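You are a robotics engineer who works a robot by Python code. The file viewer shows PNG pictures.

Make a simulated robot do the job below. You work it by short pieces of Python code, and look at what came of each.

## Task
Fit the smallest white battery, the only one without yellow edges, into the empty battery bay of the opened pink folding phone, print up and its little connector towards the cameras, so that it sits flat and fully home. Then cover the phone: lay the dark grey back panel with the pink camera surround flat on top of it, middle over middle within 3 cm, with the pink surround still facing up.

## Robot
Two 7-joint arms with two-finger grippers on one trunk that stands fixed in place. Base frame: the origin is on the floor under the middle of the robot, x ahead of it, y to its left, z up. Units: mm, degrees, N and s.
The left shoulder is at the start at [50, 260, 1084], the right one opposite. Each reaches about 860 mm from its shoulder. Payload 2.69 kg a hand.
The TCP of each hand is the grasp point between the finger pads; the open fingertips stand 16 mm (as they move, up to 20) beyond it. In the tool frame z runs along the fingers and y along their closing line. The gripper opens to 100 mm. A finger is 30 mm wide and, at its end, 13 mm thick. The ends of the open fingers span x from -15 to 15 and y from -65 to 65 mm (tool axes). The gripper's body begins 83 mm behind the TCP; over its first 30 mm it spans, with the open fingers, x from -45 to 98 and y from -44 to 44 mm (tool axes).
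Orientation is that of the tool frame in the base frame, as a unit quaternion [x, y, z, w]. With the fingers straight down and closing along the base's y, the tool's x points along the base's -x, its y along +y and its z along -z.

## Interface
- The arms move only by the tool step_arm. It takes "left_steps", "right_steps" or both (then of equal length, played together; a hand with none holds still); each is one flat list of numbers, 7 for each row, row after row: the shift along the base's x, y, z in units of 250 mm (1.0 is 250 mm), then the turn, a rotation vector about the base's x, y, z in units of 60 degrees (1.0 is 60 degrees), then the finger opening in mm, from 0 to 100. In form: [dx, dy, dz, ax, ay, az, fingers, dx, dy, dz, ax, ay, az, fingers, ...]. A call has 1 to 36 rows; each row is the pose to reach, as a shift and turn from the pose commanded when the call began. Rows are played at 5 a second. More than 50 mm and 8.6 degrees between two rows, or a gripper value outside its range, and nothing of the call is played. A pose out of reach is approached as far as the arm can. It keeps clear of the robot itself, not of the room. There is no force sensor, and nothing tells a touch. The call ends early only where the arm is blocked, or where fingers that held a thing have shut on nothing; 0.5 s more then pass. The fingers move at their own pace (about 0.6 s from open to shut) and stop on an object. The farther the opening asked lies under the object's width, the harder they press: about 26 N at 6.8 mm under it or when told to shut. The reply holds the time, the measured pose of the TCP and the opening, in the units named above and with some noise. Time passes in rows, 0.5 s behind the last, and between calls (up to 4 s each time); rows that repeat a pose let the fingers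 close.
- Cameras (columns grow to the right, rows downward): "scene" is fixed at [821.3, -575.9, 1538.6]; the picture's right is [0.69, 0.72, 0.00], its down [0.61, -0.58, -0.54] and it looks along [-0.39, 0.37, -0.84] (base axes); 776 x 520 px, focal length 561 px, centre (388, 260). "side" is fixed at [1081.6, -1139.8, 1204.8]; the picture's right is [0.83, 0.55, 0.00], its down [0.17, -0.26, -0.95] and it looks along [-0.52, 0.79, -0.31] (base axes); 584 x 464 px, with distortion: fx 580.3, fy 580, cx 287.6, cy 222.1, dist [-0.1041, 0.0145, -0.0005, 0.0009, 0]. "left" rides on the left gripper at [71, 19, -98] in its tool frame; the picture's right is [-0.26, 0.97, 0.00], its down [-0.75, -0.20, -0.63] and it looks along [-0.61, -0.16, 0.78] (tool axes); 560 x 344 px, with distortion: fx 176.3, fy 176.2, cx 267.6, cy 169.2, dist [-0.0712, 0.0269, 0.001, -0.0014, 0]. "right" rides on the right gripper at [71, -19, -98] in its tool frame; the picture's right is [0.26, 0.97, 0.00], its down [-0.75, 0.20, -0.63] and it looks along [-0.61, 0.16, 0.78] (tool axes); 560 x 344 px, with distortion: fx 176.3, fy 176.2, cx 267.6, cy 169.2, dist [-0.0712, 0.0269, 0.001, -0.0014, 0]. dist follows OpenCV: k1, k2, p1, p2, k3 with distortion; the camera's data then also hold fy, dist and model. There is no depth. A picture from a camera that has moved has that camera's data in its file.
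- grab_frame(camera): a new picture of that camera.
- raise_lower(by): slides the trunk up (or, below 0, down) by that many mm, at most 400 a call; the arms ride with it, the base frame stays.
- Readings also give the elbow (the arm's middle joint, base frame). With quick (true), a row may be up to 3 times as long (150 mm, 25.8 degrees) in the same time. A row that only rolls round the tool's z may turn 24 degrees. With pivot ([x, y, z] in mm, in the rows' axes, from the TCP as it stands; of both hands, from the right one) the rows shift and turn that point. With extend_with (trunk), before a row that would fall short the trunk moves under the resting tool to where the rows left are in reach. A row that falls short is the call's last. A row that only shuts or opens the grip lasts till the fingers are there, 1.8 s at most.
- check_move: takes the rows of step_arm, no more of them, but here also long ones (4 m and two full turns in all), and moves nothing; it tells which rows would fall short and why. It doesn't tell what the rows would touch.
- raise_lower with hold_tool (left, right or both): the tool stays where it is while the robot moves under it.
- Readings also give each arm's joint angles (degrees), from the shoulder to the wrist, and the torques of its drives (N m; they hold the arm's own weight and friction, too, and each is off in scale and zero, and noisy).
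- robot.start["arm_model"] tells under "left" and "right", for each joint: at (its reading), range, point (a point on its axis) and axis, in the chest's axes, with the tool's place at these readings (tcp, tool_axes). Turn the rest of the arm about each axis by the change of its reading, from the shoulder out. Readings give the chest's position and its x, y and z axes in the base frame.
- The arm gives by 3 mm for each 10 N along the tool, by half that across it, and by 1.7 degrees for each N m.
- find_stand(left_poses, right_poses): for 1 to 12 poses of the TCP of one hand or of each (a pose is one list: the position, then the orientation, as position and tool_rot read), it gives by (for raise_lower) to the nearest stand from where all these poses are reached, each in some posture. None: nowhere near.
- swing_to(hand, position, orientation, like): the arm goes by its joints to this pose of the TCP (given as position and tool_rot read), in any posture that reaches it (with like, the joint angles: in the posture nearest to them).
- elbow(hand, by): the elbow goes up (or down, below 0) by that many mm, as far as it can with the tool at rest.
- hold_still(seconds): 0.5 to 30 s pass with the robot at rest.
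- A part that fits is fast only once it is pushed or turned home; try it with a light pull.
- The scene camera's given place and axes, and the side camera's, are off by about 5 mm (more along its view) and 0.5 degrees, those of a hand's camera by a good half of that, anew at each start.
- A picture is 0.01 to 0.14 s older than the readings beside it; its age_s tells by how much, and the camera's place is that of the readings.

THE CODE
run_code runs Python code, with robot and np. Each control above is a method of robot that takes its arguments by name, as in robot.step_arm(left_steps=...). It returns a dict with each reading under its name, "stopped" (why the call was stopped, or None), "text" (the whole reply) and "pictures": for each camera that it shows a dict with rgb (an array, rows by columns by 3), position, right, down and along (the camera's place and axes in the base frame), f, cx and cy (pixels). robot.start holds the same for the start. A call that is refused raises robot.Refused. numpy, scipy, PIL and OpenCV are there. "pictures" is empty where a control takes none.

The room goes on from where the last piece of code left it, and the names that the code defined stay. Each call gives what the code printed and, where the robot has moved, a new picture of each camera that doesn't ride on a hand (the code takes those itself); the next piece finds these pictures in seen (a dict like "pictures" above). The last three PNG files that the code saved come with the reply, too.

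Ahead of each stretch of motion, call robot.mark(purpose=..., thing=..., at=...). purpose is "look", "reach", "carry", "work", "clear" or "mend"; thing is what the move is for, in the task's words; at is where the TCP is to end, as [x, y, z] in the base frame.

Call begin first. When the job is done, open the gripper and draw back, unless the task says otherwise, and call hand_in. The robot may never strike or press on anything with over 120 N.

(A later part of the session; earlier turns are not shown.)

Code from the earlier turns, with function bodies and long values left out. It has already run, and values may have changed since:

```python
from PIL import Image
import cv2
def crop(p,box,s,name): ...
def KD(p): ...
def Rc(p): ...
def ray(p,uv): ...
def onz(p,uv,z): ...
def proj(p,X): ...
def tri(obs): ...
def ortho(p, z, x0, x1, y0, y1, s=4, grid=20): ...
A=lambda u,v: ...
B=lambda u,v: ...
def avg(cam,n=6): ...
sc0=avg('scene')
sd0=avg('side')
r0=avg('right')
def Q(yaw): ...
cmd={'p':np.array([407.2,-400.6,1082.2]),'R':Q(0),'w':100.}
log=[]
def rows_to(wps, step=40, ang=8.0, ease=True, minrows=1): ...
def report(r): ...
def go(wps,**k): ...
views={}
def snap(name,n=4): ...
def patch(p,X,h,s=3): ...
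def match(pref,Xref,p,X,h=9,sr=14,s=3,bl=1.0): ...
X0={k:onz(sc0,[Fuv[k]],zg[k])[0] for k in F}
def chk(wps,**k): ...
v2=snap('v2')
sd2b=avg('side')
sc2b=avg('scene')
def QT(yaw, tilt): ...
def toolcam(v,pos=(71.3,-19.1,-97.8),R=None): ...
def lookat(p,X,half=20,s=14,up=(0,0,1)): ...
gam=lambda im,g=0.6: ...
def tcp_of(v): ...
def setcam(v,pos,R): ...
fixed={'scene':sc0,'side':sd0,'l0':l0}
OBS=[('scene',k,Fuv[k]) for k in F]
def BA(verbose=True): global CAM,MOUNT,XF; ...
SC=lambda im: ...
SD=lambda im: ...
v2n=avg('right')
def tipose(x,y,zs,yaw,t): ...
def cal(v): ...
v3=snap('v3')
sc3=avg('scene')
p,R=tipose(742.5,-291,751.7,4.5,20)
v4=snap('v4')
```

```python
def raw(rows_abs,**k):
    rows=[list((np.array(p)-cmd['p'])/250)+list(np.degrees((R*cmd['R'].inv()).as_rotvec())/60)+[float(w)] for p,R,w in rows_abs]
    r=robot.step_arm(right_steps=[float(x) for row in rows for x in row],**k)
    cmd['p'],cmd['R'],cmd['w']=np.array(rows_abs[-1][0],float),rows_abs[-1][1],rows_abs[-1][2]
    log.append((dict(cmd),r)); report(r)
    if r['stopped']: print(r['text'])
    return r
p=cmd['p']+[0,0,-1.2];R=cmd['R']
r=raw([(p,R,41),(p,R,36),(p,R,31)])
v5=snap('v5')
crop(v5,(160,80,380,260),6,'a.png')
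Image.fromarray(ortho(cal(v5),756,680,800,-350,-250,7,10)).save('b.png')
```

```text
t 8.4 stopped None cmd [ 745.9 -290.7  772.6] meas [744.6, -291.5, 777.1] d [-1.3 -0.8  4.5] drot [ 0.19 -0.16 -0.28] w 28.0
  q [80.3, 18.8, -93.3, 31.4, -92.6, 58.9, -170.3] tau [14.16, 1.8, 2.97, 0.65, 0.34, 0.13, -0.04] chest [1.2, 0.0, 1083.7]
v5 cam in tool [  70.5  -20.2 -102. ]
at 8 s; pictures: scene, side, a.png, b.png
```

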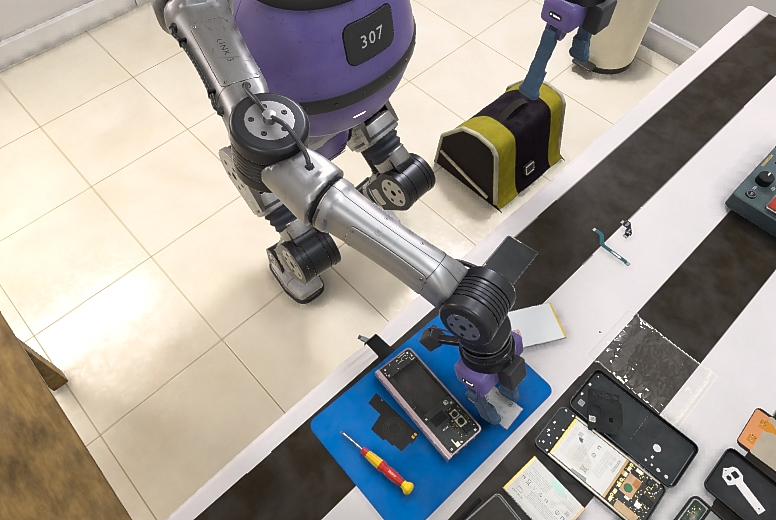

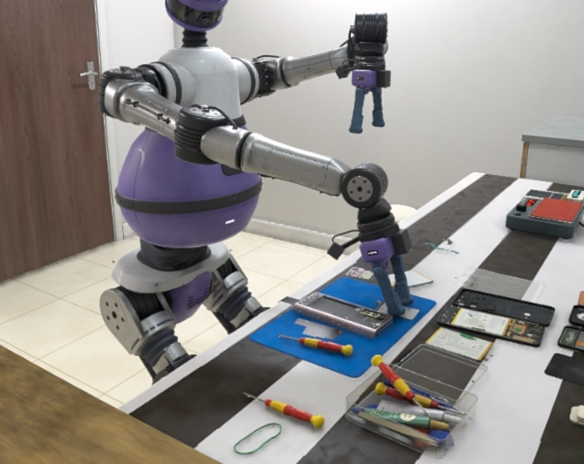

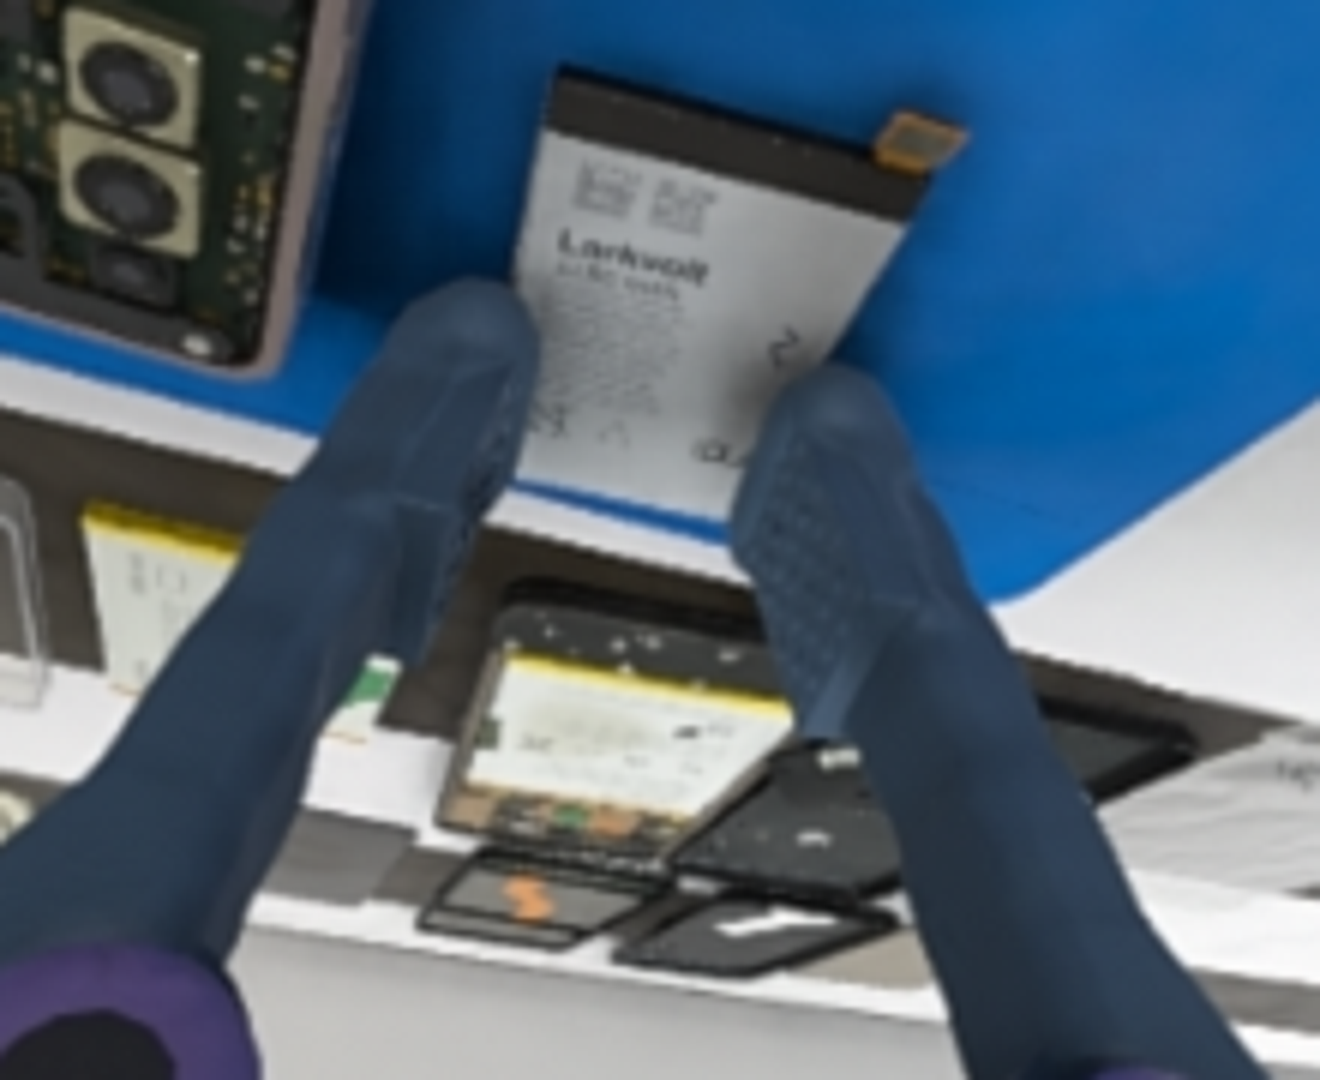

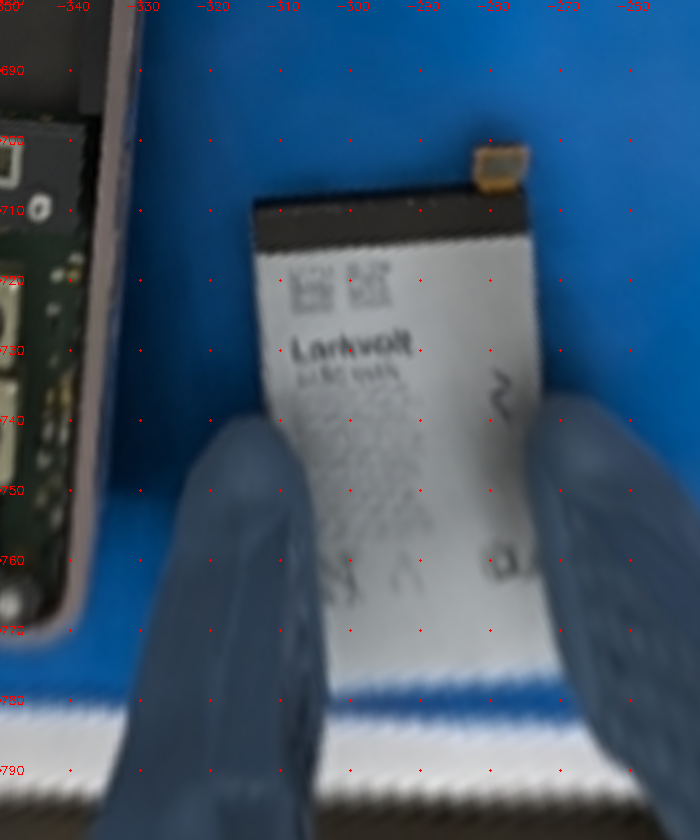

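```python
def plane(p,O,e1,e2,a0,a1,b0,b1,s=8,grid=10):
    aa=a0+np.arange(int((a1-a0)*s))/s; bb=b0+np.arange(int((b1-b0)*s))/s
    U,V=np.meshgrid(aa,bb); uv=proj(p,np.array(O,float)+U.reshape(-1,1)*np.array(e1,float)+V.reshape(-1,1)*np.array(e2,float)).astype(np.float32)
    im=np.ascontiguousarray(cv2.remap(p['rgb'],uv[:,0].reshape(U.shape),uv[:,1].reshape(U.shape),cv2.INTER_CUBIC))
    if grid:
        for b in range(int(np.ceil(b0/grid)*grid),int(b1),grid):
            cv2.putText(im,str(b),(0,int((b-b0)*s)+4),0,0.4,(255,0,0),1)
            for a in range(int(np.ceil(a0/grid)*grid),int(a1),grid): cv2.circle(im,(int((a-a0)*s),int((b-b0)*s)),1,(255,0,0),-1)
        for a in range(int(np.ceil(a0/grid)*grid),int(a1),grid): cv2.putText(im,str(a),(int((a-a0)*s)-10,10),0,0.4,(255,0,0),1)
    return im
G=lambda v,g=0.55:dict(v,rgb=gam(v['rgb'],g))
def con(v,lo=20,hi=130): return dict(v,rgb=np.clip((v['rgb'].astype(float)-lo)*255/(hi-lo),0,255).astype(np.uint8))
Image.fromarray(np.vstack([plane(toolcam(con(v),*MOUNT),(12,0,0),(0,1,0),(0,0,1),-75,75,-25,25,9) for v in (r0,v2,v5)])).save('a.png')
Image.fromarray(plane(toolcam(con(v4),*MOUNT),(12,0,0),(0,1,0),(0,0,1),-60,60,-90,25,10)).save('b.png')
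sc5=avg('scene'); sd5=avg('side')
Image.fromarray(np.hstack([cv2.resize(gam(sc5['rgb'][370:440,460:540],.8),None,fx=9,fy=9,interpolation=cv2.INTER_CUBIC),cv2.resize(gam(sd5['rgb'][265:335,365:435],.8),None,fx=9,fy=9,interpolation=cv2.INTER_CUBIC)])).save('c.png')
print(r['text'])
```

```text
time_s: 8.4
left_position: [511.7, 43.0, 1018.4]
left_tool_rot: [0.0, 1.0, 0.0, -0.001]
left_width: 100.1
left_joint angles: [103.5, 14.1, -85.4, 78.4, -78.5, 100.3, -114.1]
left_joint torques: [17.71, 1.13, 7.5, -0.73, 0.03, -0.09, 0.13]
left_elbow: [365.8, 321.5, 1162.6]
right_position: [744.6, -291.5, 777.1]
right_tool_rot: [-0.036, 0.984, 0.008, 0.175]
right_width: 28.0
right_joint angles: [80.3, 18.8, -93.3, 31.4, -92.6, 58.9, -170.3]
right_joint torques: [14.16, 1.8, 2.97, 0.65, 0.34, 0.13, -0.04]
right_elbow: [361.4, -347.2, 1029.2]
right joints allow a turn about the tool's z of: [340.0, 0.0]
trunk travel left (down, up): [-142.0, 180.0]
chest position: [1.2, 0.0, 1083.7]
chest axes: [[1.0, 0.0, 0.0005], [0.0, 1.0, -0.0001], [-0.0005, 0.0001, 1.0]]
at 8 s; pictures: a.png, b.png, c.png
```

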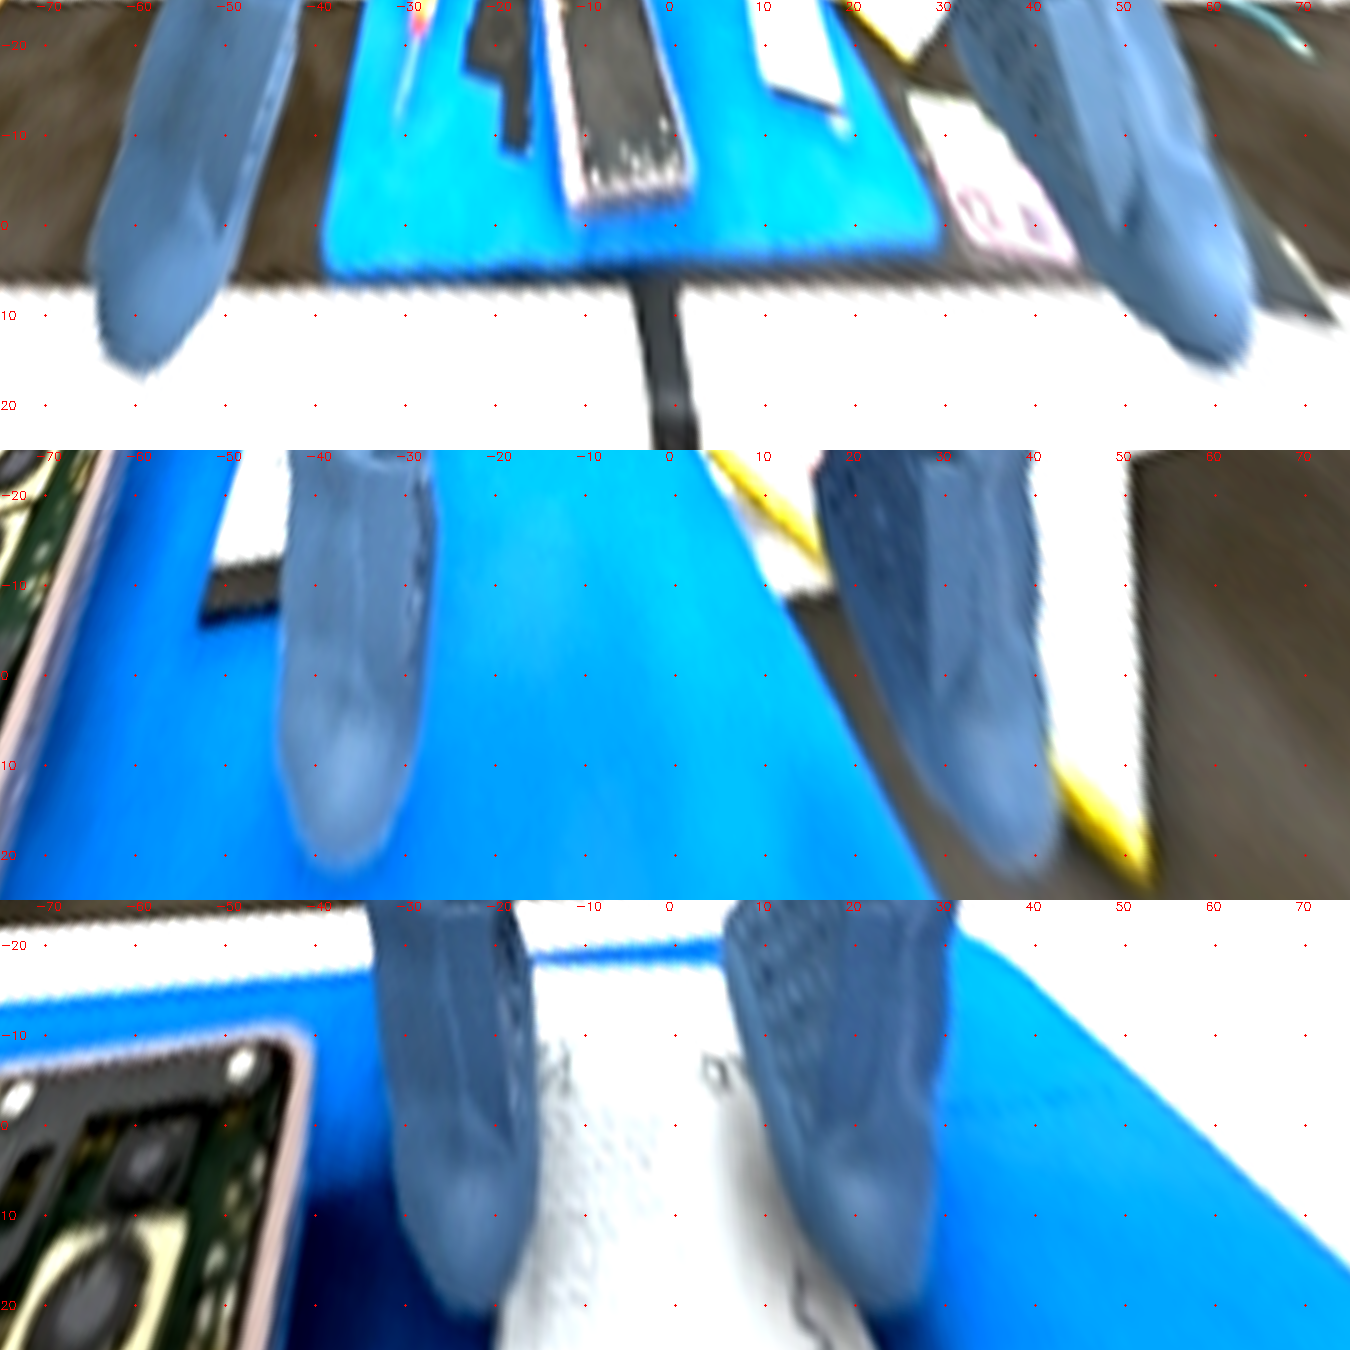

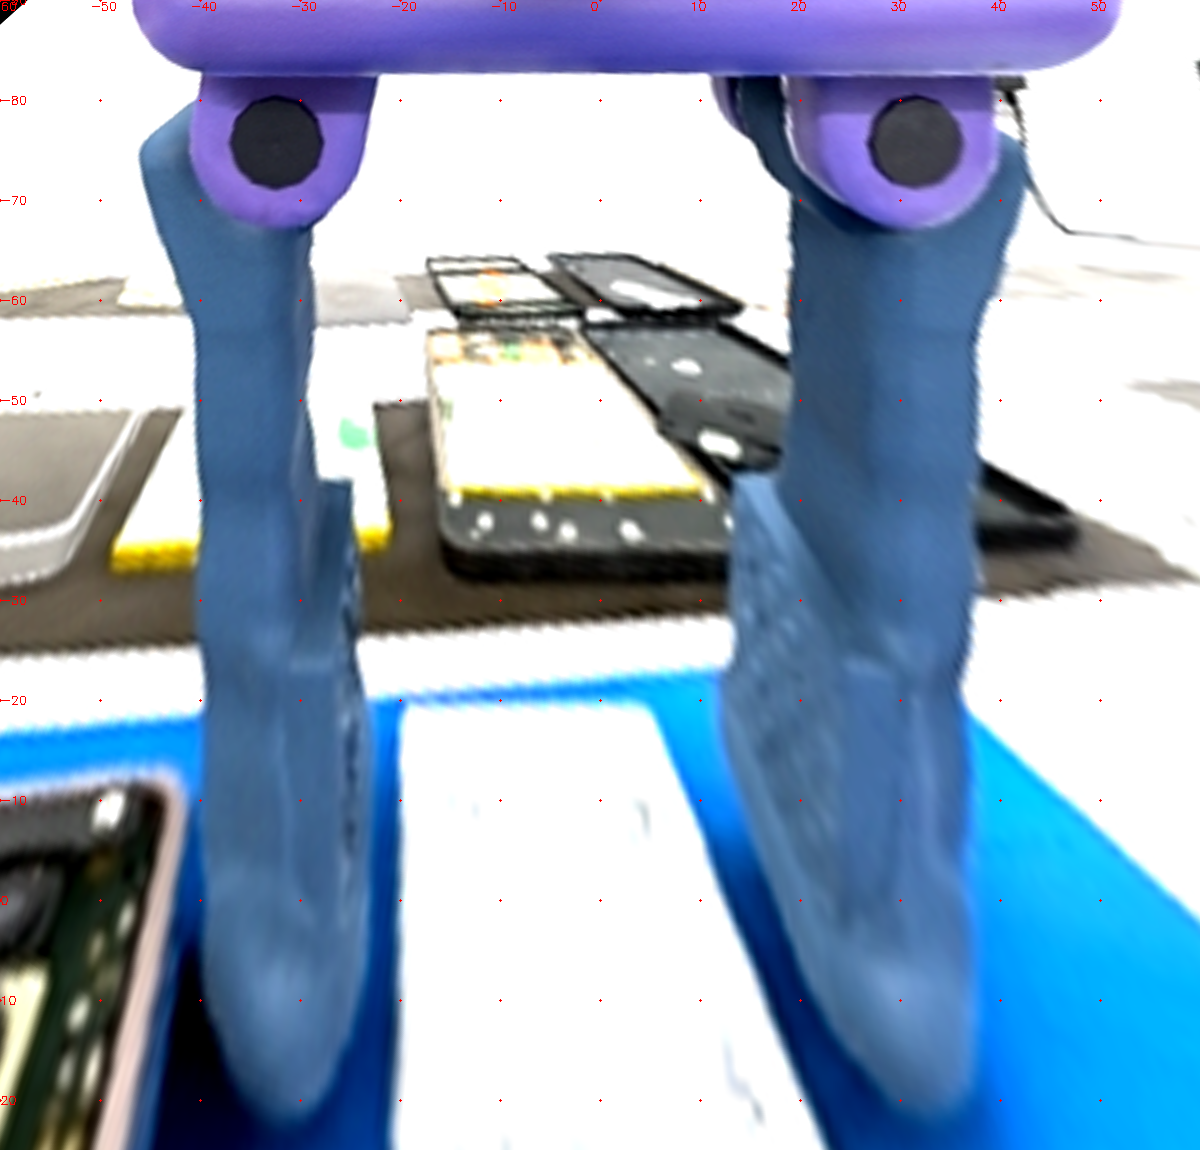

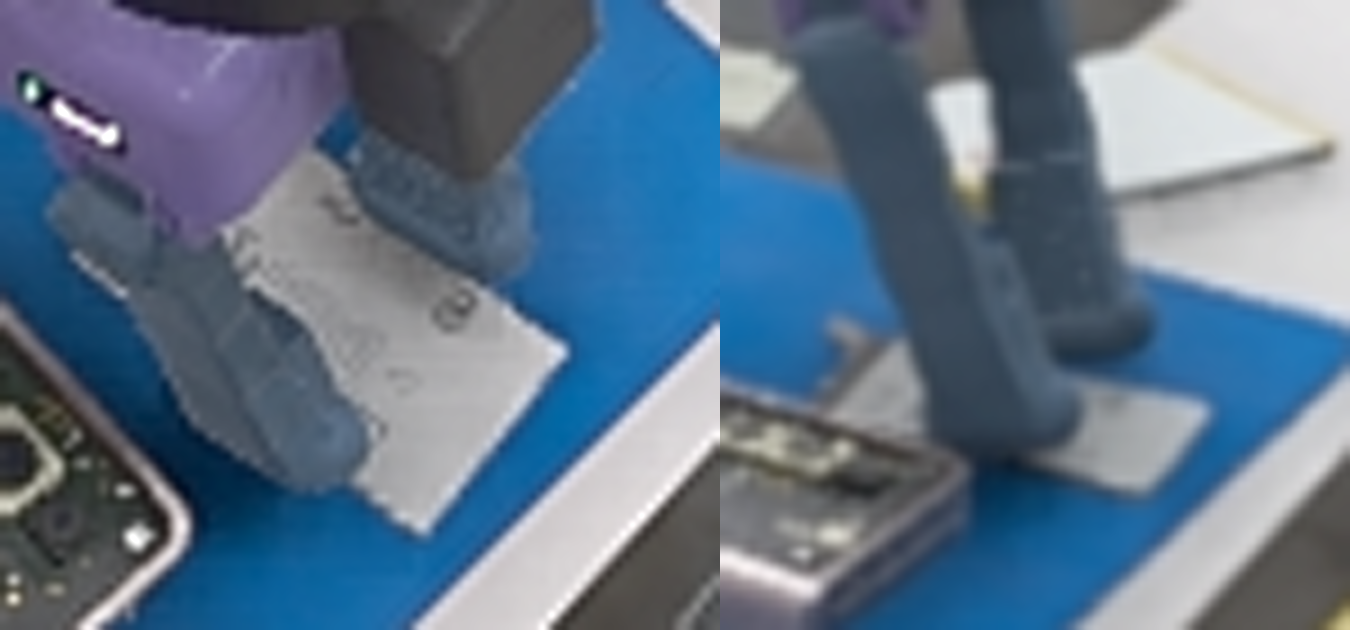

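```python
pe,_=tipose(551,-283,751,0,12)
robot.mark(purpose='work',thing='smallest white battery',at=[float(x) for x in pe])
p1,R1=tipose(738,-291,752.2,4.5,20)
p2,R2=tipose(700,-289,752.4,3.5,18)
r=go([(p1,R1,31),(p2,R2,31)],step=8)
v6=snap('v6')
crop(v6,(160,80,380,260),6,'a.png')
Image.fromarray(ortho(cal(v6),756,640,800,-350,-240,7,10)).save('b.png')
```

```text
t 10.0 stopped None cmd [ 703.9 -288.8  774.4] meas [703.6, -288.6, 774.7] d [-0.3  0.2  0.3] drot [ 0.25 -0.3   0.13] w 31.5
  q [81.8, 28.8, -96.3, 52.3, -96.6, 60.3, -157.1] tau [14.69, 3.12, 6.08, -0.32, -0.05, 0.07, -0.17] chest [1.5, 0.0, 1083.7]
v6 cam in tool [ 72.3 -20.  -99.8]
at 10 s; pictures: scene, side, a.png, b.png
```

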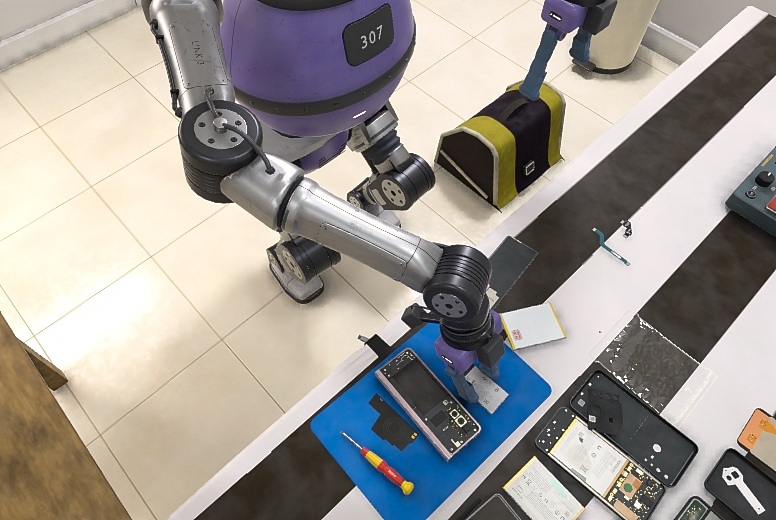

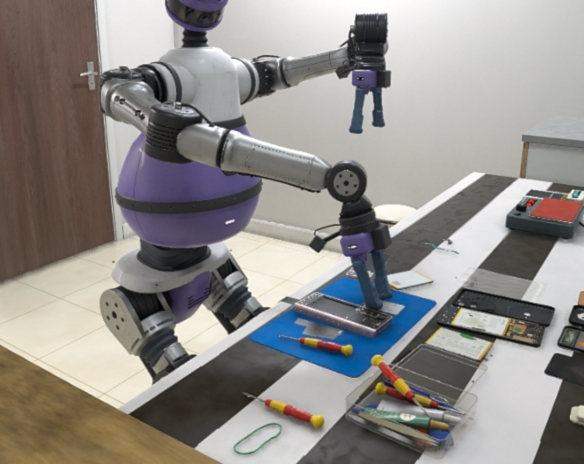

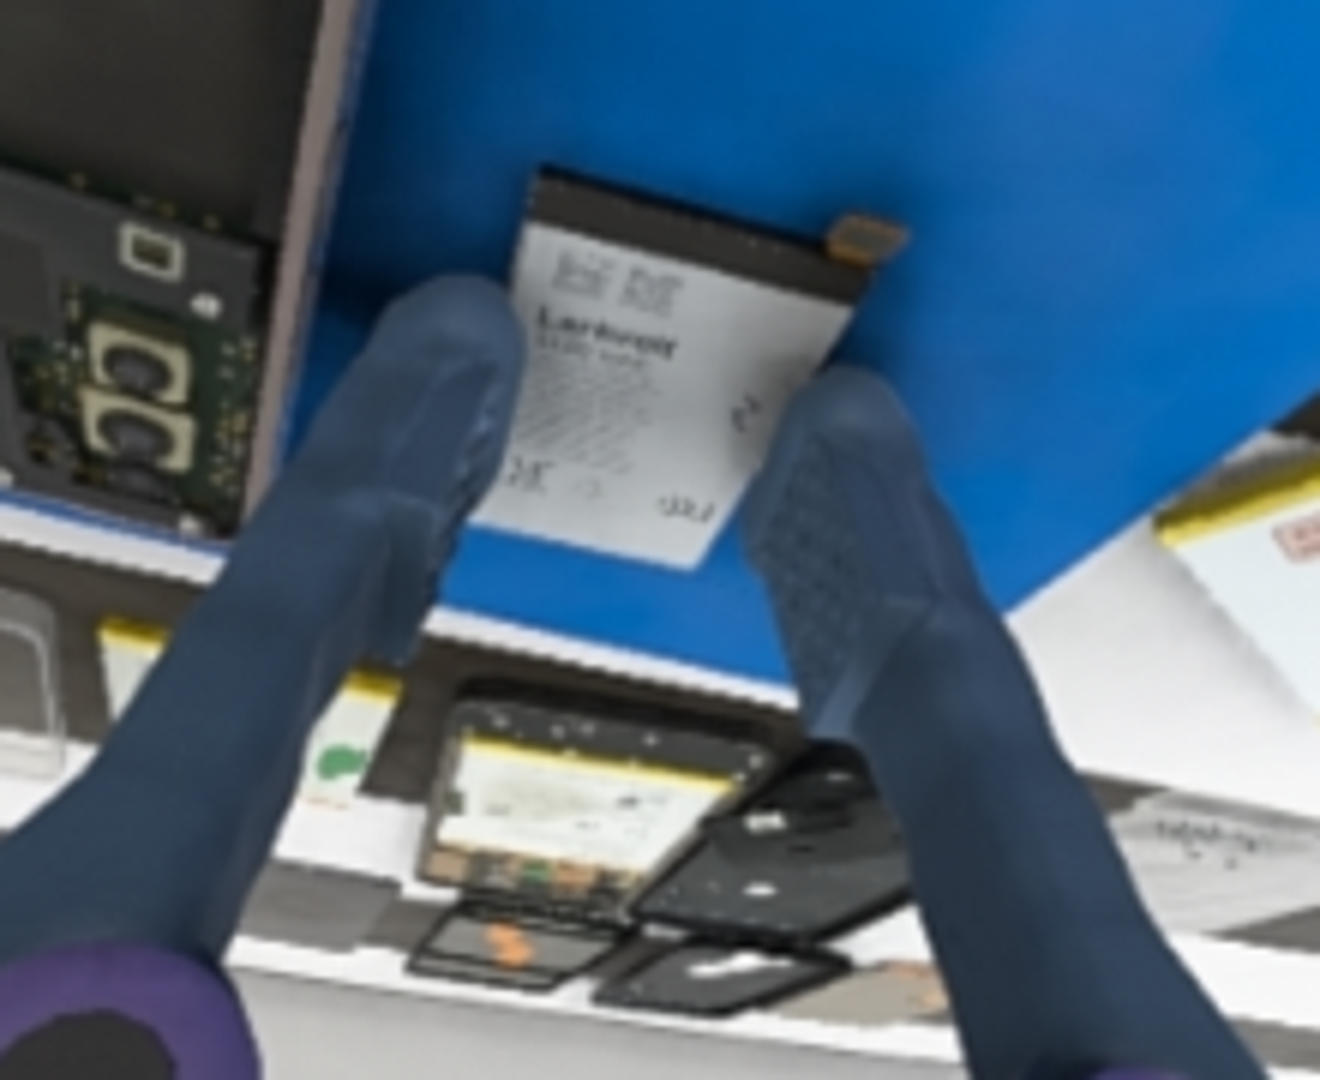

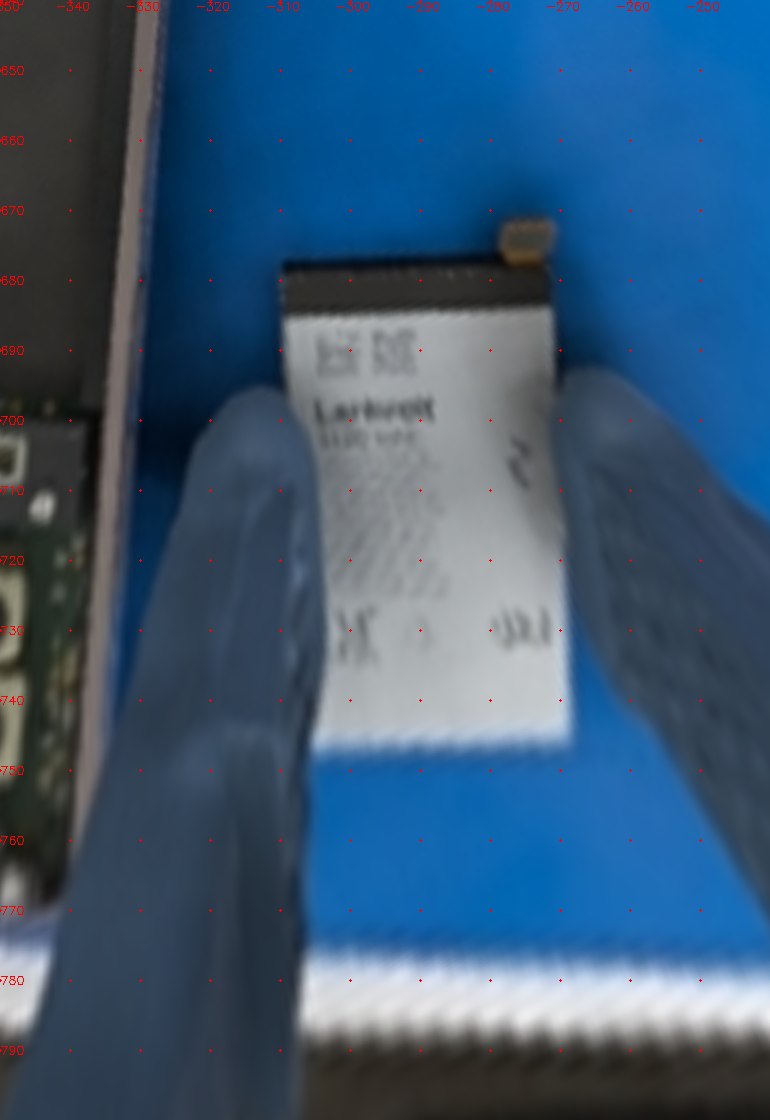

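```python
p1,R1=tipose(694,-288.5,751.6,3.3,17.6)
p2,R2=tipose(625,-284,751.6,1.5,13)
r=go([(p1,R1,31),(p2,R2,31)],step=12)
v7=snap('v7')
crop(v7,(100,20,420,260),4,'a.png')
Image.fromarray(ortho(cal(v7),756,530,700,-350,-220,7,10)).save('b.png')
```

```text
t 12.0 stopped None cmd [ 630.2 -283.9  773.2] meas [630.7, -283.0, 775.8] d [0.5 0.9 2.6] drot [ 0.18 -0.21  0.02] w 31.5
  q [84.9, 38.0, -100.8, 73.1, -97.8, 64.7, -143.3] tau [12.64, 1.72, 6.38, 0.3, 0.51, 0.26, -0.14] chest [-1.1, 0.5, 1083.5]
v7 cam in tool [ 69.2 -17.8 -97.9]
at 12 s; pictures: scene, side, a.png, b.png
```

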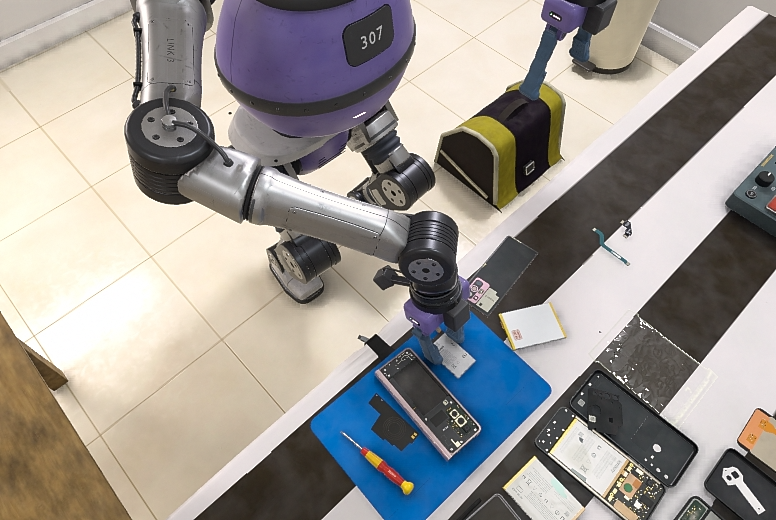

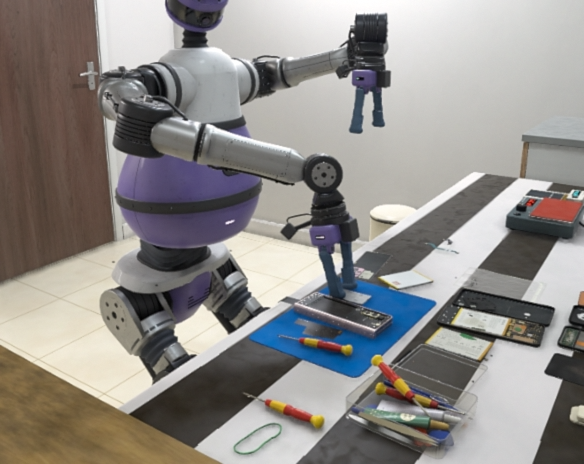

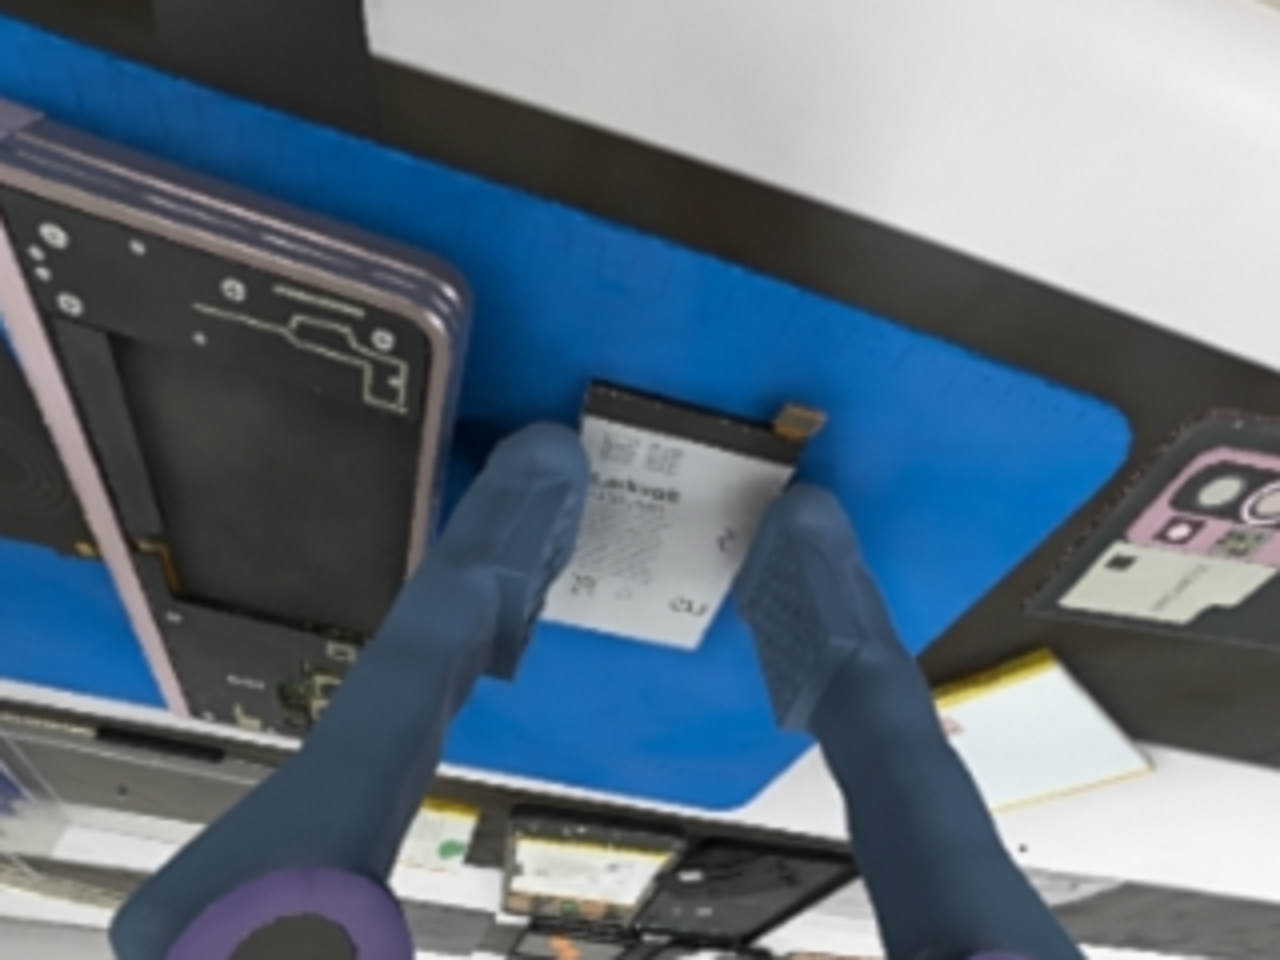

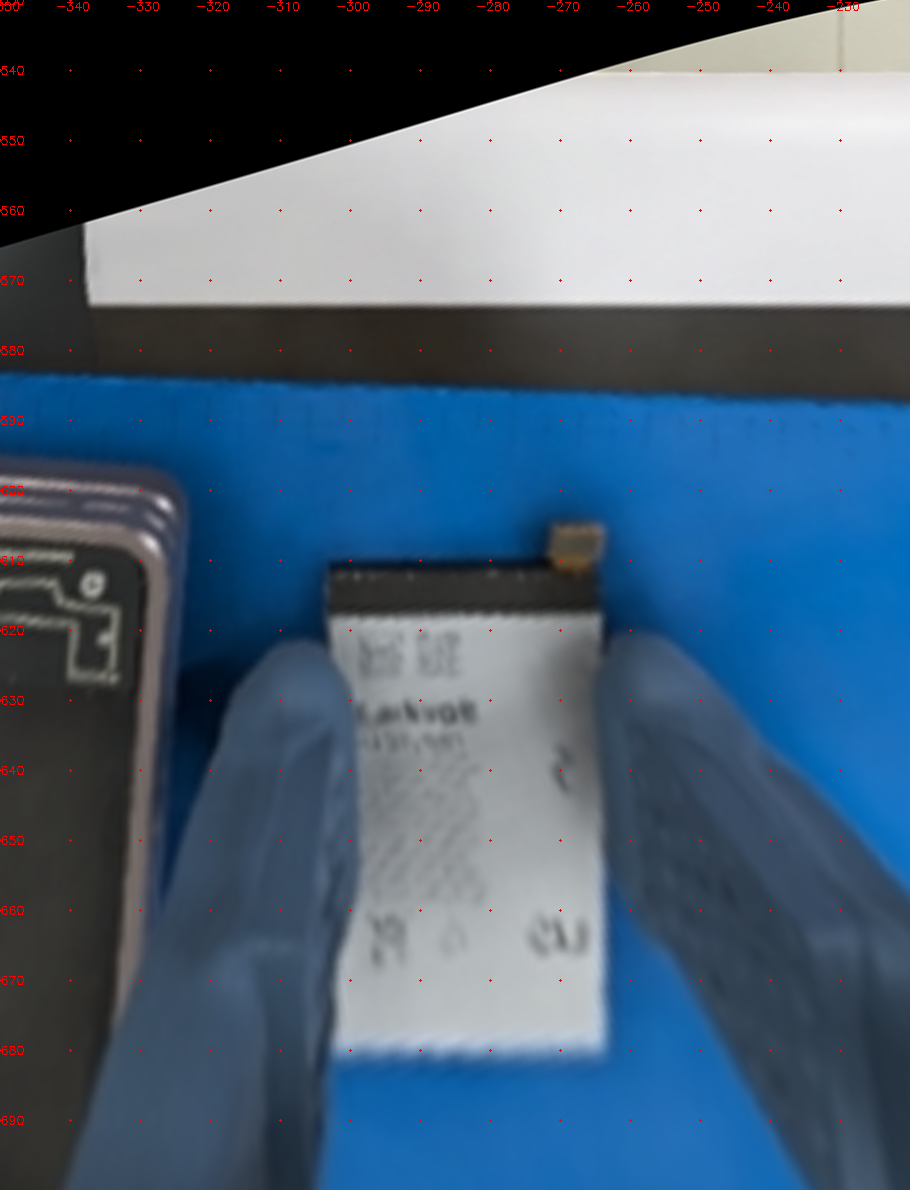

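```python
robot.mark(purpose='work',thing='smallest white battery',at=[562,-280,772])
p0=cmd['p'].copy()
rows=[(p0+[1,0.3,6],QT(1.3,12),31),(np.array([640,-283.3,780.5]),QT(1,8),31),(np.array([652,-283.2,780]),QT(.7,3),31),(np.array([659,-283.2,777]),QT(.7,0),31),(np.array([659.5,-283.2,772.8]),QT(.7,0),31)]
for x in (656,647,635,622,609,597,586,577,571,568):
    f=(659.5-x)/91.5
    rows.append((np.array([x,-283.2+3*f,772.6-(0.9 if x<590 else 0)]),QT(.7*(1-f),0),31))
r=raw(rows)
v8=snap('v8'); sc8=avg('scene'); sd8=avg('side')
crop(v8,(100,20,420,260),4,'a.png')
Image.fromarray(ortho(cal(v8),755.5,500,640,-350,-220,7,10)).save('b.png')
crop(sd8,(260,240,360,320),10,'c.png')
```

```text
t 15.5 stopped None cmd [ 568.  -280.2  771.7] meas [567.4, -278.9, 772.8] d [-0.6  1.3  1.1] drot [0.   0.   0.23] w 31.3
  q [84.9, 40.2, -100.3, 78.5, -91.1, 76.0, -141.4] tau [13.05, 2.4, 7.48, 0.29, 0.19, 0.07, -0.04] chest [-1.0, 0.5, 1083.5]
v8 cam in tool [ 71.2 -18.5 -98.4]
at 15 s; pictures: scene, side, a.png, b.png, c.png
```

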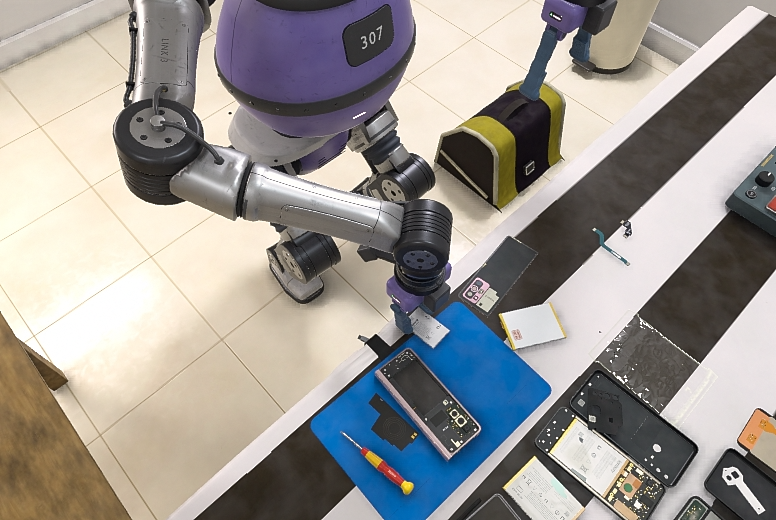

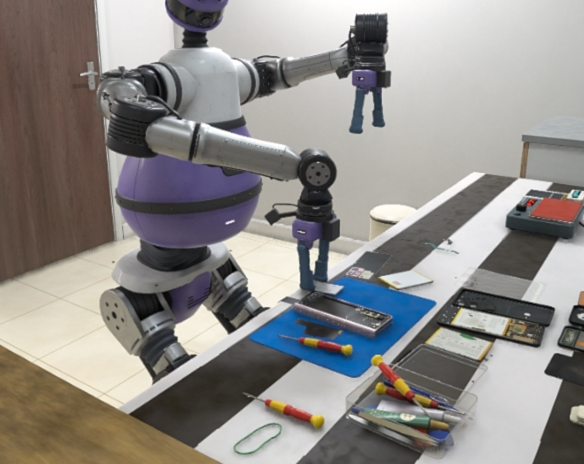

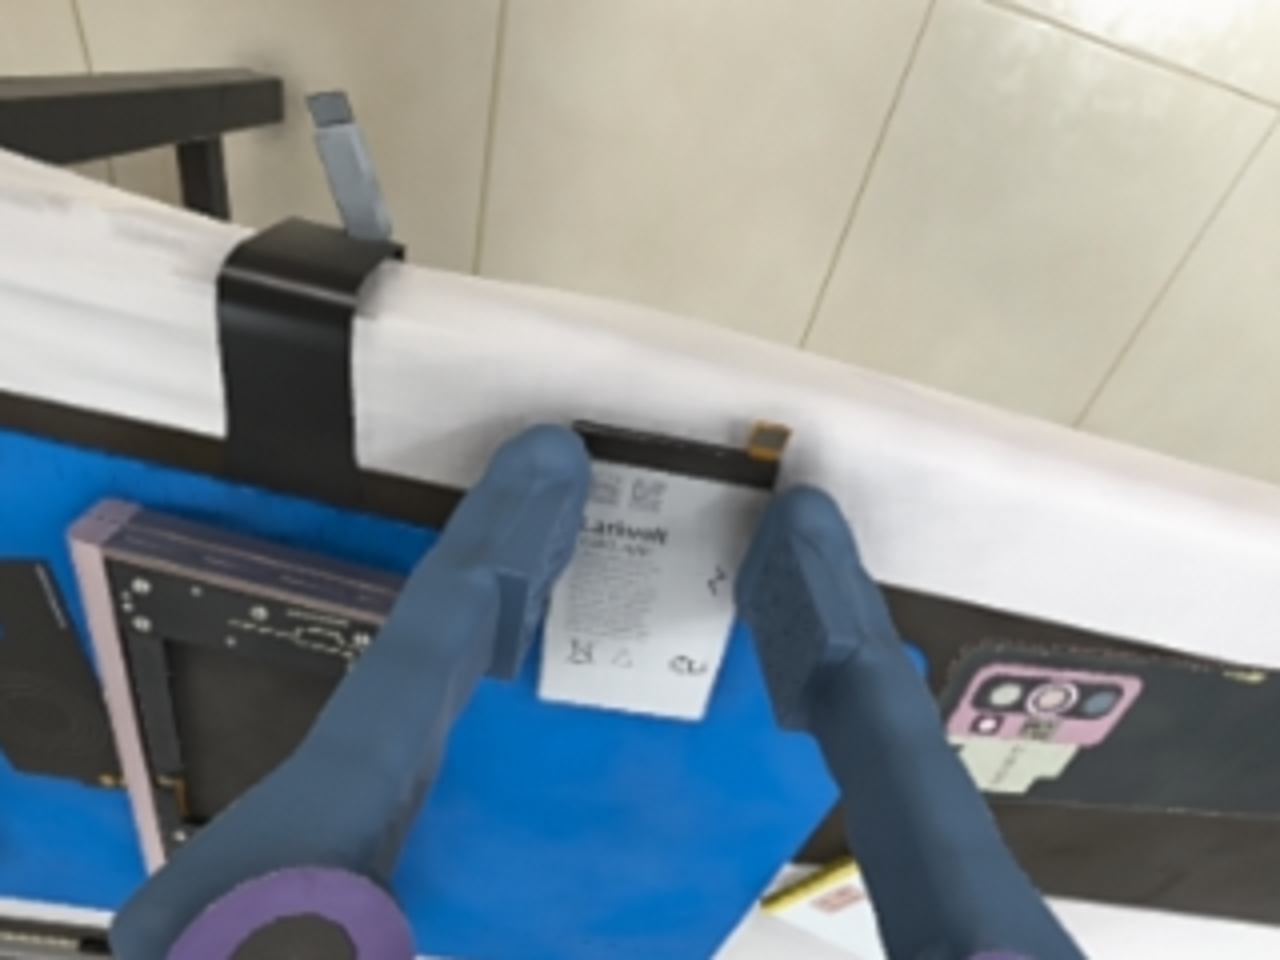

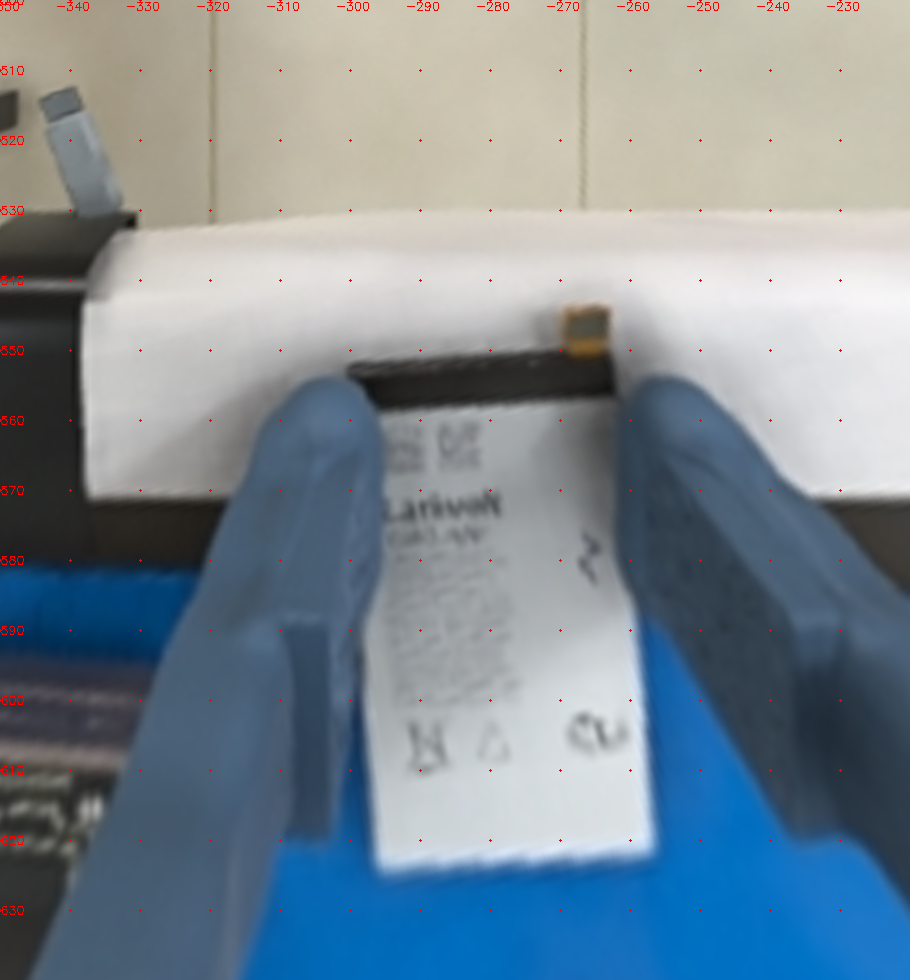

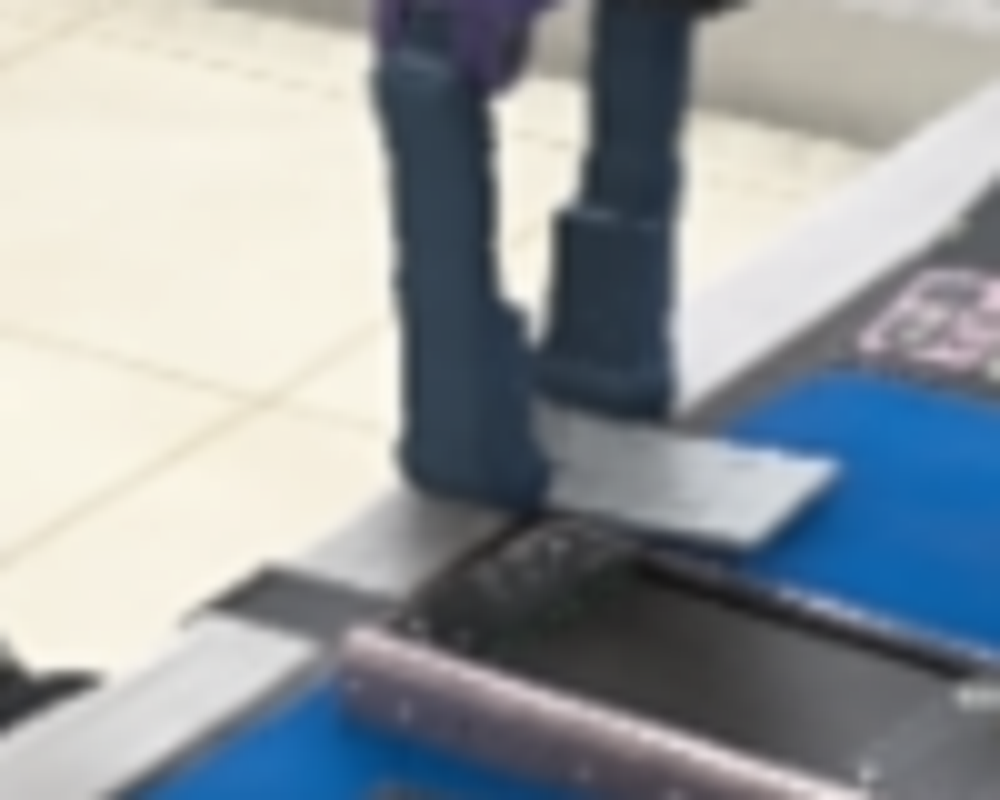

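```python
def finger_mask(v):
    w=v['read']['right_width']; c=toolcam(v,*MOUNT); m=np.zeros((344,560),np.uint8)
    for sg in(-1,1):
        yt=w/2+8.6; zt=-76+np.sqrt(89.5**2-(yt-32)**2)
        pts=[(x,sg*(yt+dy),zt+dz) for x in(-16,16) for dy in(-9,9) for dz in(-8,8)]+[(x,sg*(33+dy),-70) for x in(-14,14) for dy in(-10,14)]
        cv2.fillConvexPoly(m,cv2.convexHull(proj(c,pts).astype(np.int32)),1)
    m[285:]=1
    return m
def vis(c,X,h,m=None):
    pts=np.array([X+[a*h,b*h,0] for a in(-1,0,1) for b in(-1,0,1)])
    loc=(pts-c['position'])@Rc(c).T
    if (loc[:,2]<10).any(): return False
    uv=proj(c,pts); H,W=c['rgb'].shape[:2]
    if (uv<2).any() or (uv[:,0]>W-3).any() or (uv[:,1]>H-3).any(): return False
    return m is None or not m[uv[:,1].astype(int),uv[:,0].astype(int)].any()
FS={k:v.copy() for k,v in XF.items()}
FS.update({'ph9':np.array([616,-335.,767]),'ph10':np.array([613.,-378,767]),'ph11':np.array([611.,-361,767]),'ph12':np.array([704.,-340,767]),'ph13':np.array([720.,-373,767]),'pan_q':np.array([608.,-168,753]),'pan_f':np.array([610.,-184,753]),'pan_l':np.array([638.,-189,752]),'yb2':np.array([748.,-134,754])})
def rematch(skip=lambda n,k:False):
    global OBS,X0
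    OBS=[]; C={n:(CAM[n] if n in CAM else cal(v)) for n,v in views.items()}; M={n:finger_mask(v) for n,v in views.items()}
    for n in fixed: C[n]=CAM[n]
    for k,X in FS.items():
        ok=[n for n in C if vis(C[n],X,7,M.get(n)) and not skip(n,k)]
        if len(ok)<2: continue
        res={n:np.linalg.norm(X-C[n]['position'])**2/C[n]['f']/abs(X[2]-C[n]['position'][2]) for n in ok}
        ref=min(ok,key=res.get); OBS.append((ref,k,proj(C[ref],X)[0]))
        for n in ok:
            if n==ref: continue
            uv,s=match(C[ref],X,C[n],X,h=6,sr=4,s=4,bl=max(0.5,0.55*res[n]))
            if uv is not None and s>0.85: OBS.append((n,k,uv))
    X0={k:v-[6,-9,0] for k,v in FS.items()}
skipb=lambda n,k:k[:3] in('bat','con') and n not in('v0','v1','scene','side','l0')
rematch(skipb); BA()
Image.fromarray(np.hstack([ortho(SC(sc8),756,530,640,-330,-240,7,10),ortho(CAM['v8'],756,530,640,-330,-240,7,10)])).save('a.png')
```

```text
mount [-0.22  0.54  0.75 -0.17  0.02 -0.09] +- [0.47 0.48 0.69 0.11 0.09 0.1 ]
v0 [-0.22  0.06  0.17  0.08  0.03  0.08] n 21 med px 0.27
v1 [-0.37  0.38 -0.26  0.16  0.07  0.02] n 26 med px 0.1
v2 [-0.89  0.    0.08 -0.08  0.02 -0.03] n 19 med px 0.12
v3 [-0.05  0.37 -0.52  0.02  0.04 -0.08] n 10 med px 0.14
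v4 [-0.27 -0.22  0.87  0.    0.    0.02] n 9 med px 0.11
v5 [ 0.08  0.02 -1.12 -0.03 -0.03  0.01] n 8 med px 0.08
v6 [ 0.81 -0.38  0.55 -0.12 -0.04 -0.01] n 10 med px 0.09
v7 [ 0.11 -0.23 -0.35  0.02 -0.07  0.02] n 20 med px 0.1
v8 [ 0.77  0.01  0.59 -0.03 -0.02 -0.06] n 11 med px 0.09
scene [ 3.38 -4.51  1.74 -0.17 -0.34  0.4 ] n 32 med px 0.12
side [ 3.3   0.81 -3.28  0.03 -0.03  0.36] n 21 med px 0.34
l0 [-0.22 -1.96 -1.42  0.17 -0.22  0.5 ] n 16 med px 0.2
pan_cam1 [ 598.1 -185.   752.1] 0.9 ; pan_cam3 [ 594.2 -158.1  752. ] 0.9 ; pan_sq [ 621.9 -186.2  750.8] 0.8 ; pan_notch [ 627.4 -154.1  750.7] 0.8 ; pan_gold [ 576.9 -125.2  750.3] 0.9 ; pan_c [566.6 -51.2 750.2] 1.0 ; matc1 [ 594.2 -209.3  751. ] 0.8 ; matc2 [ 785.6 -215.5  751.1] 0.7 ; yb1 [ 657.5 -177.   754.3] 0.8 ; yb3 [ 691.7 -104.8  753.3] 0.9 ; yb4 [ 708.2 -206.2  754.6] 0.8 ; stamp [ 697.  -187.2  755.6] 0.8 ; conn [ 627.5 -236.1  755.7] 1.1 ; batc1 [ 641.8 -268.9  755. ] 0.8 ; batc2 [ 702.6 -252.6  754.4] 0.9 ; batc3 [ 693.9 -218.4  754.1] 0.9 ; battxt [ 654.9 -252.2  755. ] 0.8 ; coil1 [ 617.4 -407.9  752. ] 0.8 ; coil2 [ 641.9 -421.9  751.9] 0.8 ; strap1 [ 575.  -364.   749.8] 0.8 ; strap2 [ 576.  -340.3  750.2] 0.8 ; ph1 [ 604.3 -375.8  766.1] 0.8 ; ph2 [ 607.9 -335.7  766.1] 0.8 ; ph3 [ 607.7 -355.3  766.3] 0.8 ; ph4 [ 698.8 -345.4  766.3] 0.7 ; ph5 [ 723.  -349.5  766.7] 0.9 ; ph6 [ 746.9 -343.8  766.4] 0.9 ; ph7 [ 745.6 -377.8  766.1] 0.7 ; ph8 [ 697.1 -385.1  766.3] 0.7 ; ph9 [ 616.6 -335.1  765.9] 0.8 ; ph10 [ 612.7 -377.7  766.3] 0.7 ; ph11 [ 611.5 -361.   766.1] 0.8 ; ph12 [ 705.2 -340.5  765.9] 0.9 ; ph13 [ 720.1 -372.2  766.2] 0.7 ; pan_q [ 607.  -167.4  752.4] 1.2 ; pan_f [ 609.  -183.6  752.3] 0.9 ; pan_l [ 637.3 -188.2  750.8] 0.8 ; yb2 [ 747.2 -133.1  753.9] 0.8 ;
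at 15 s; pictures: a.png
```

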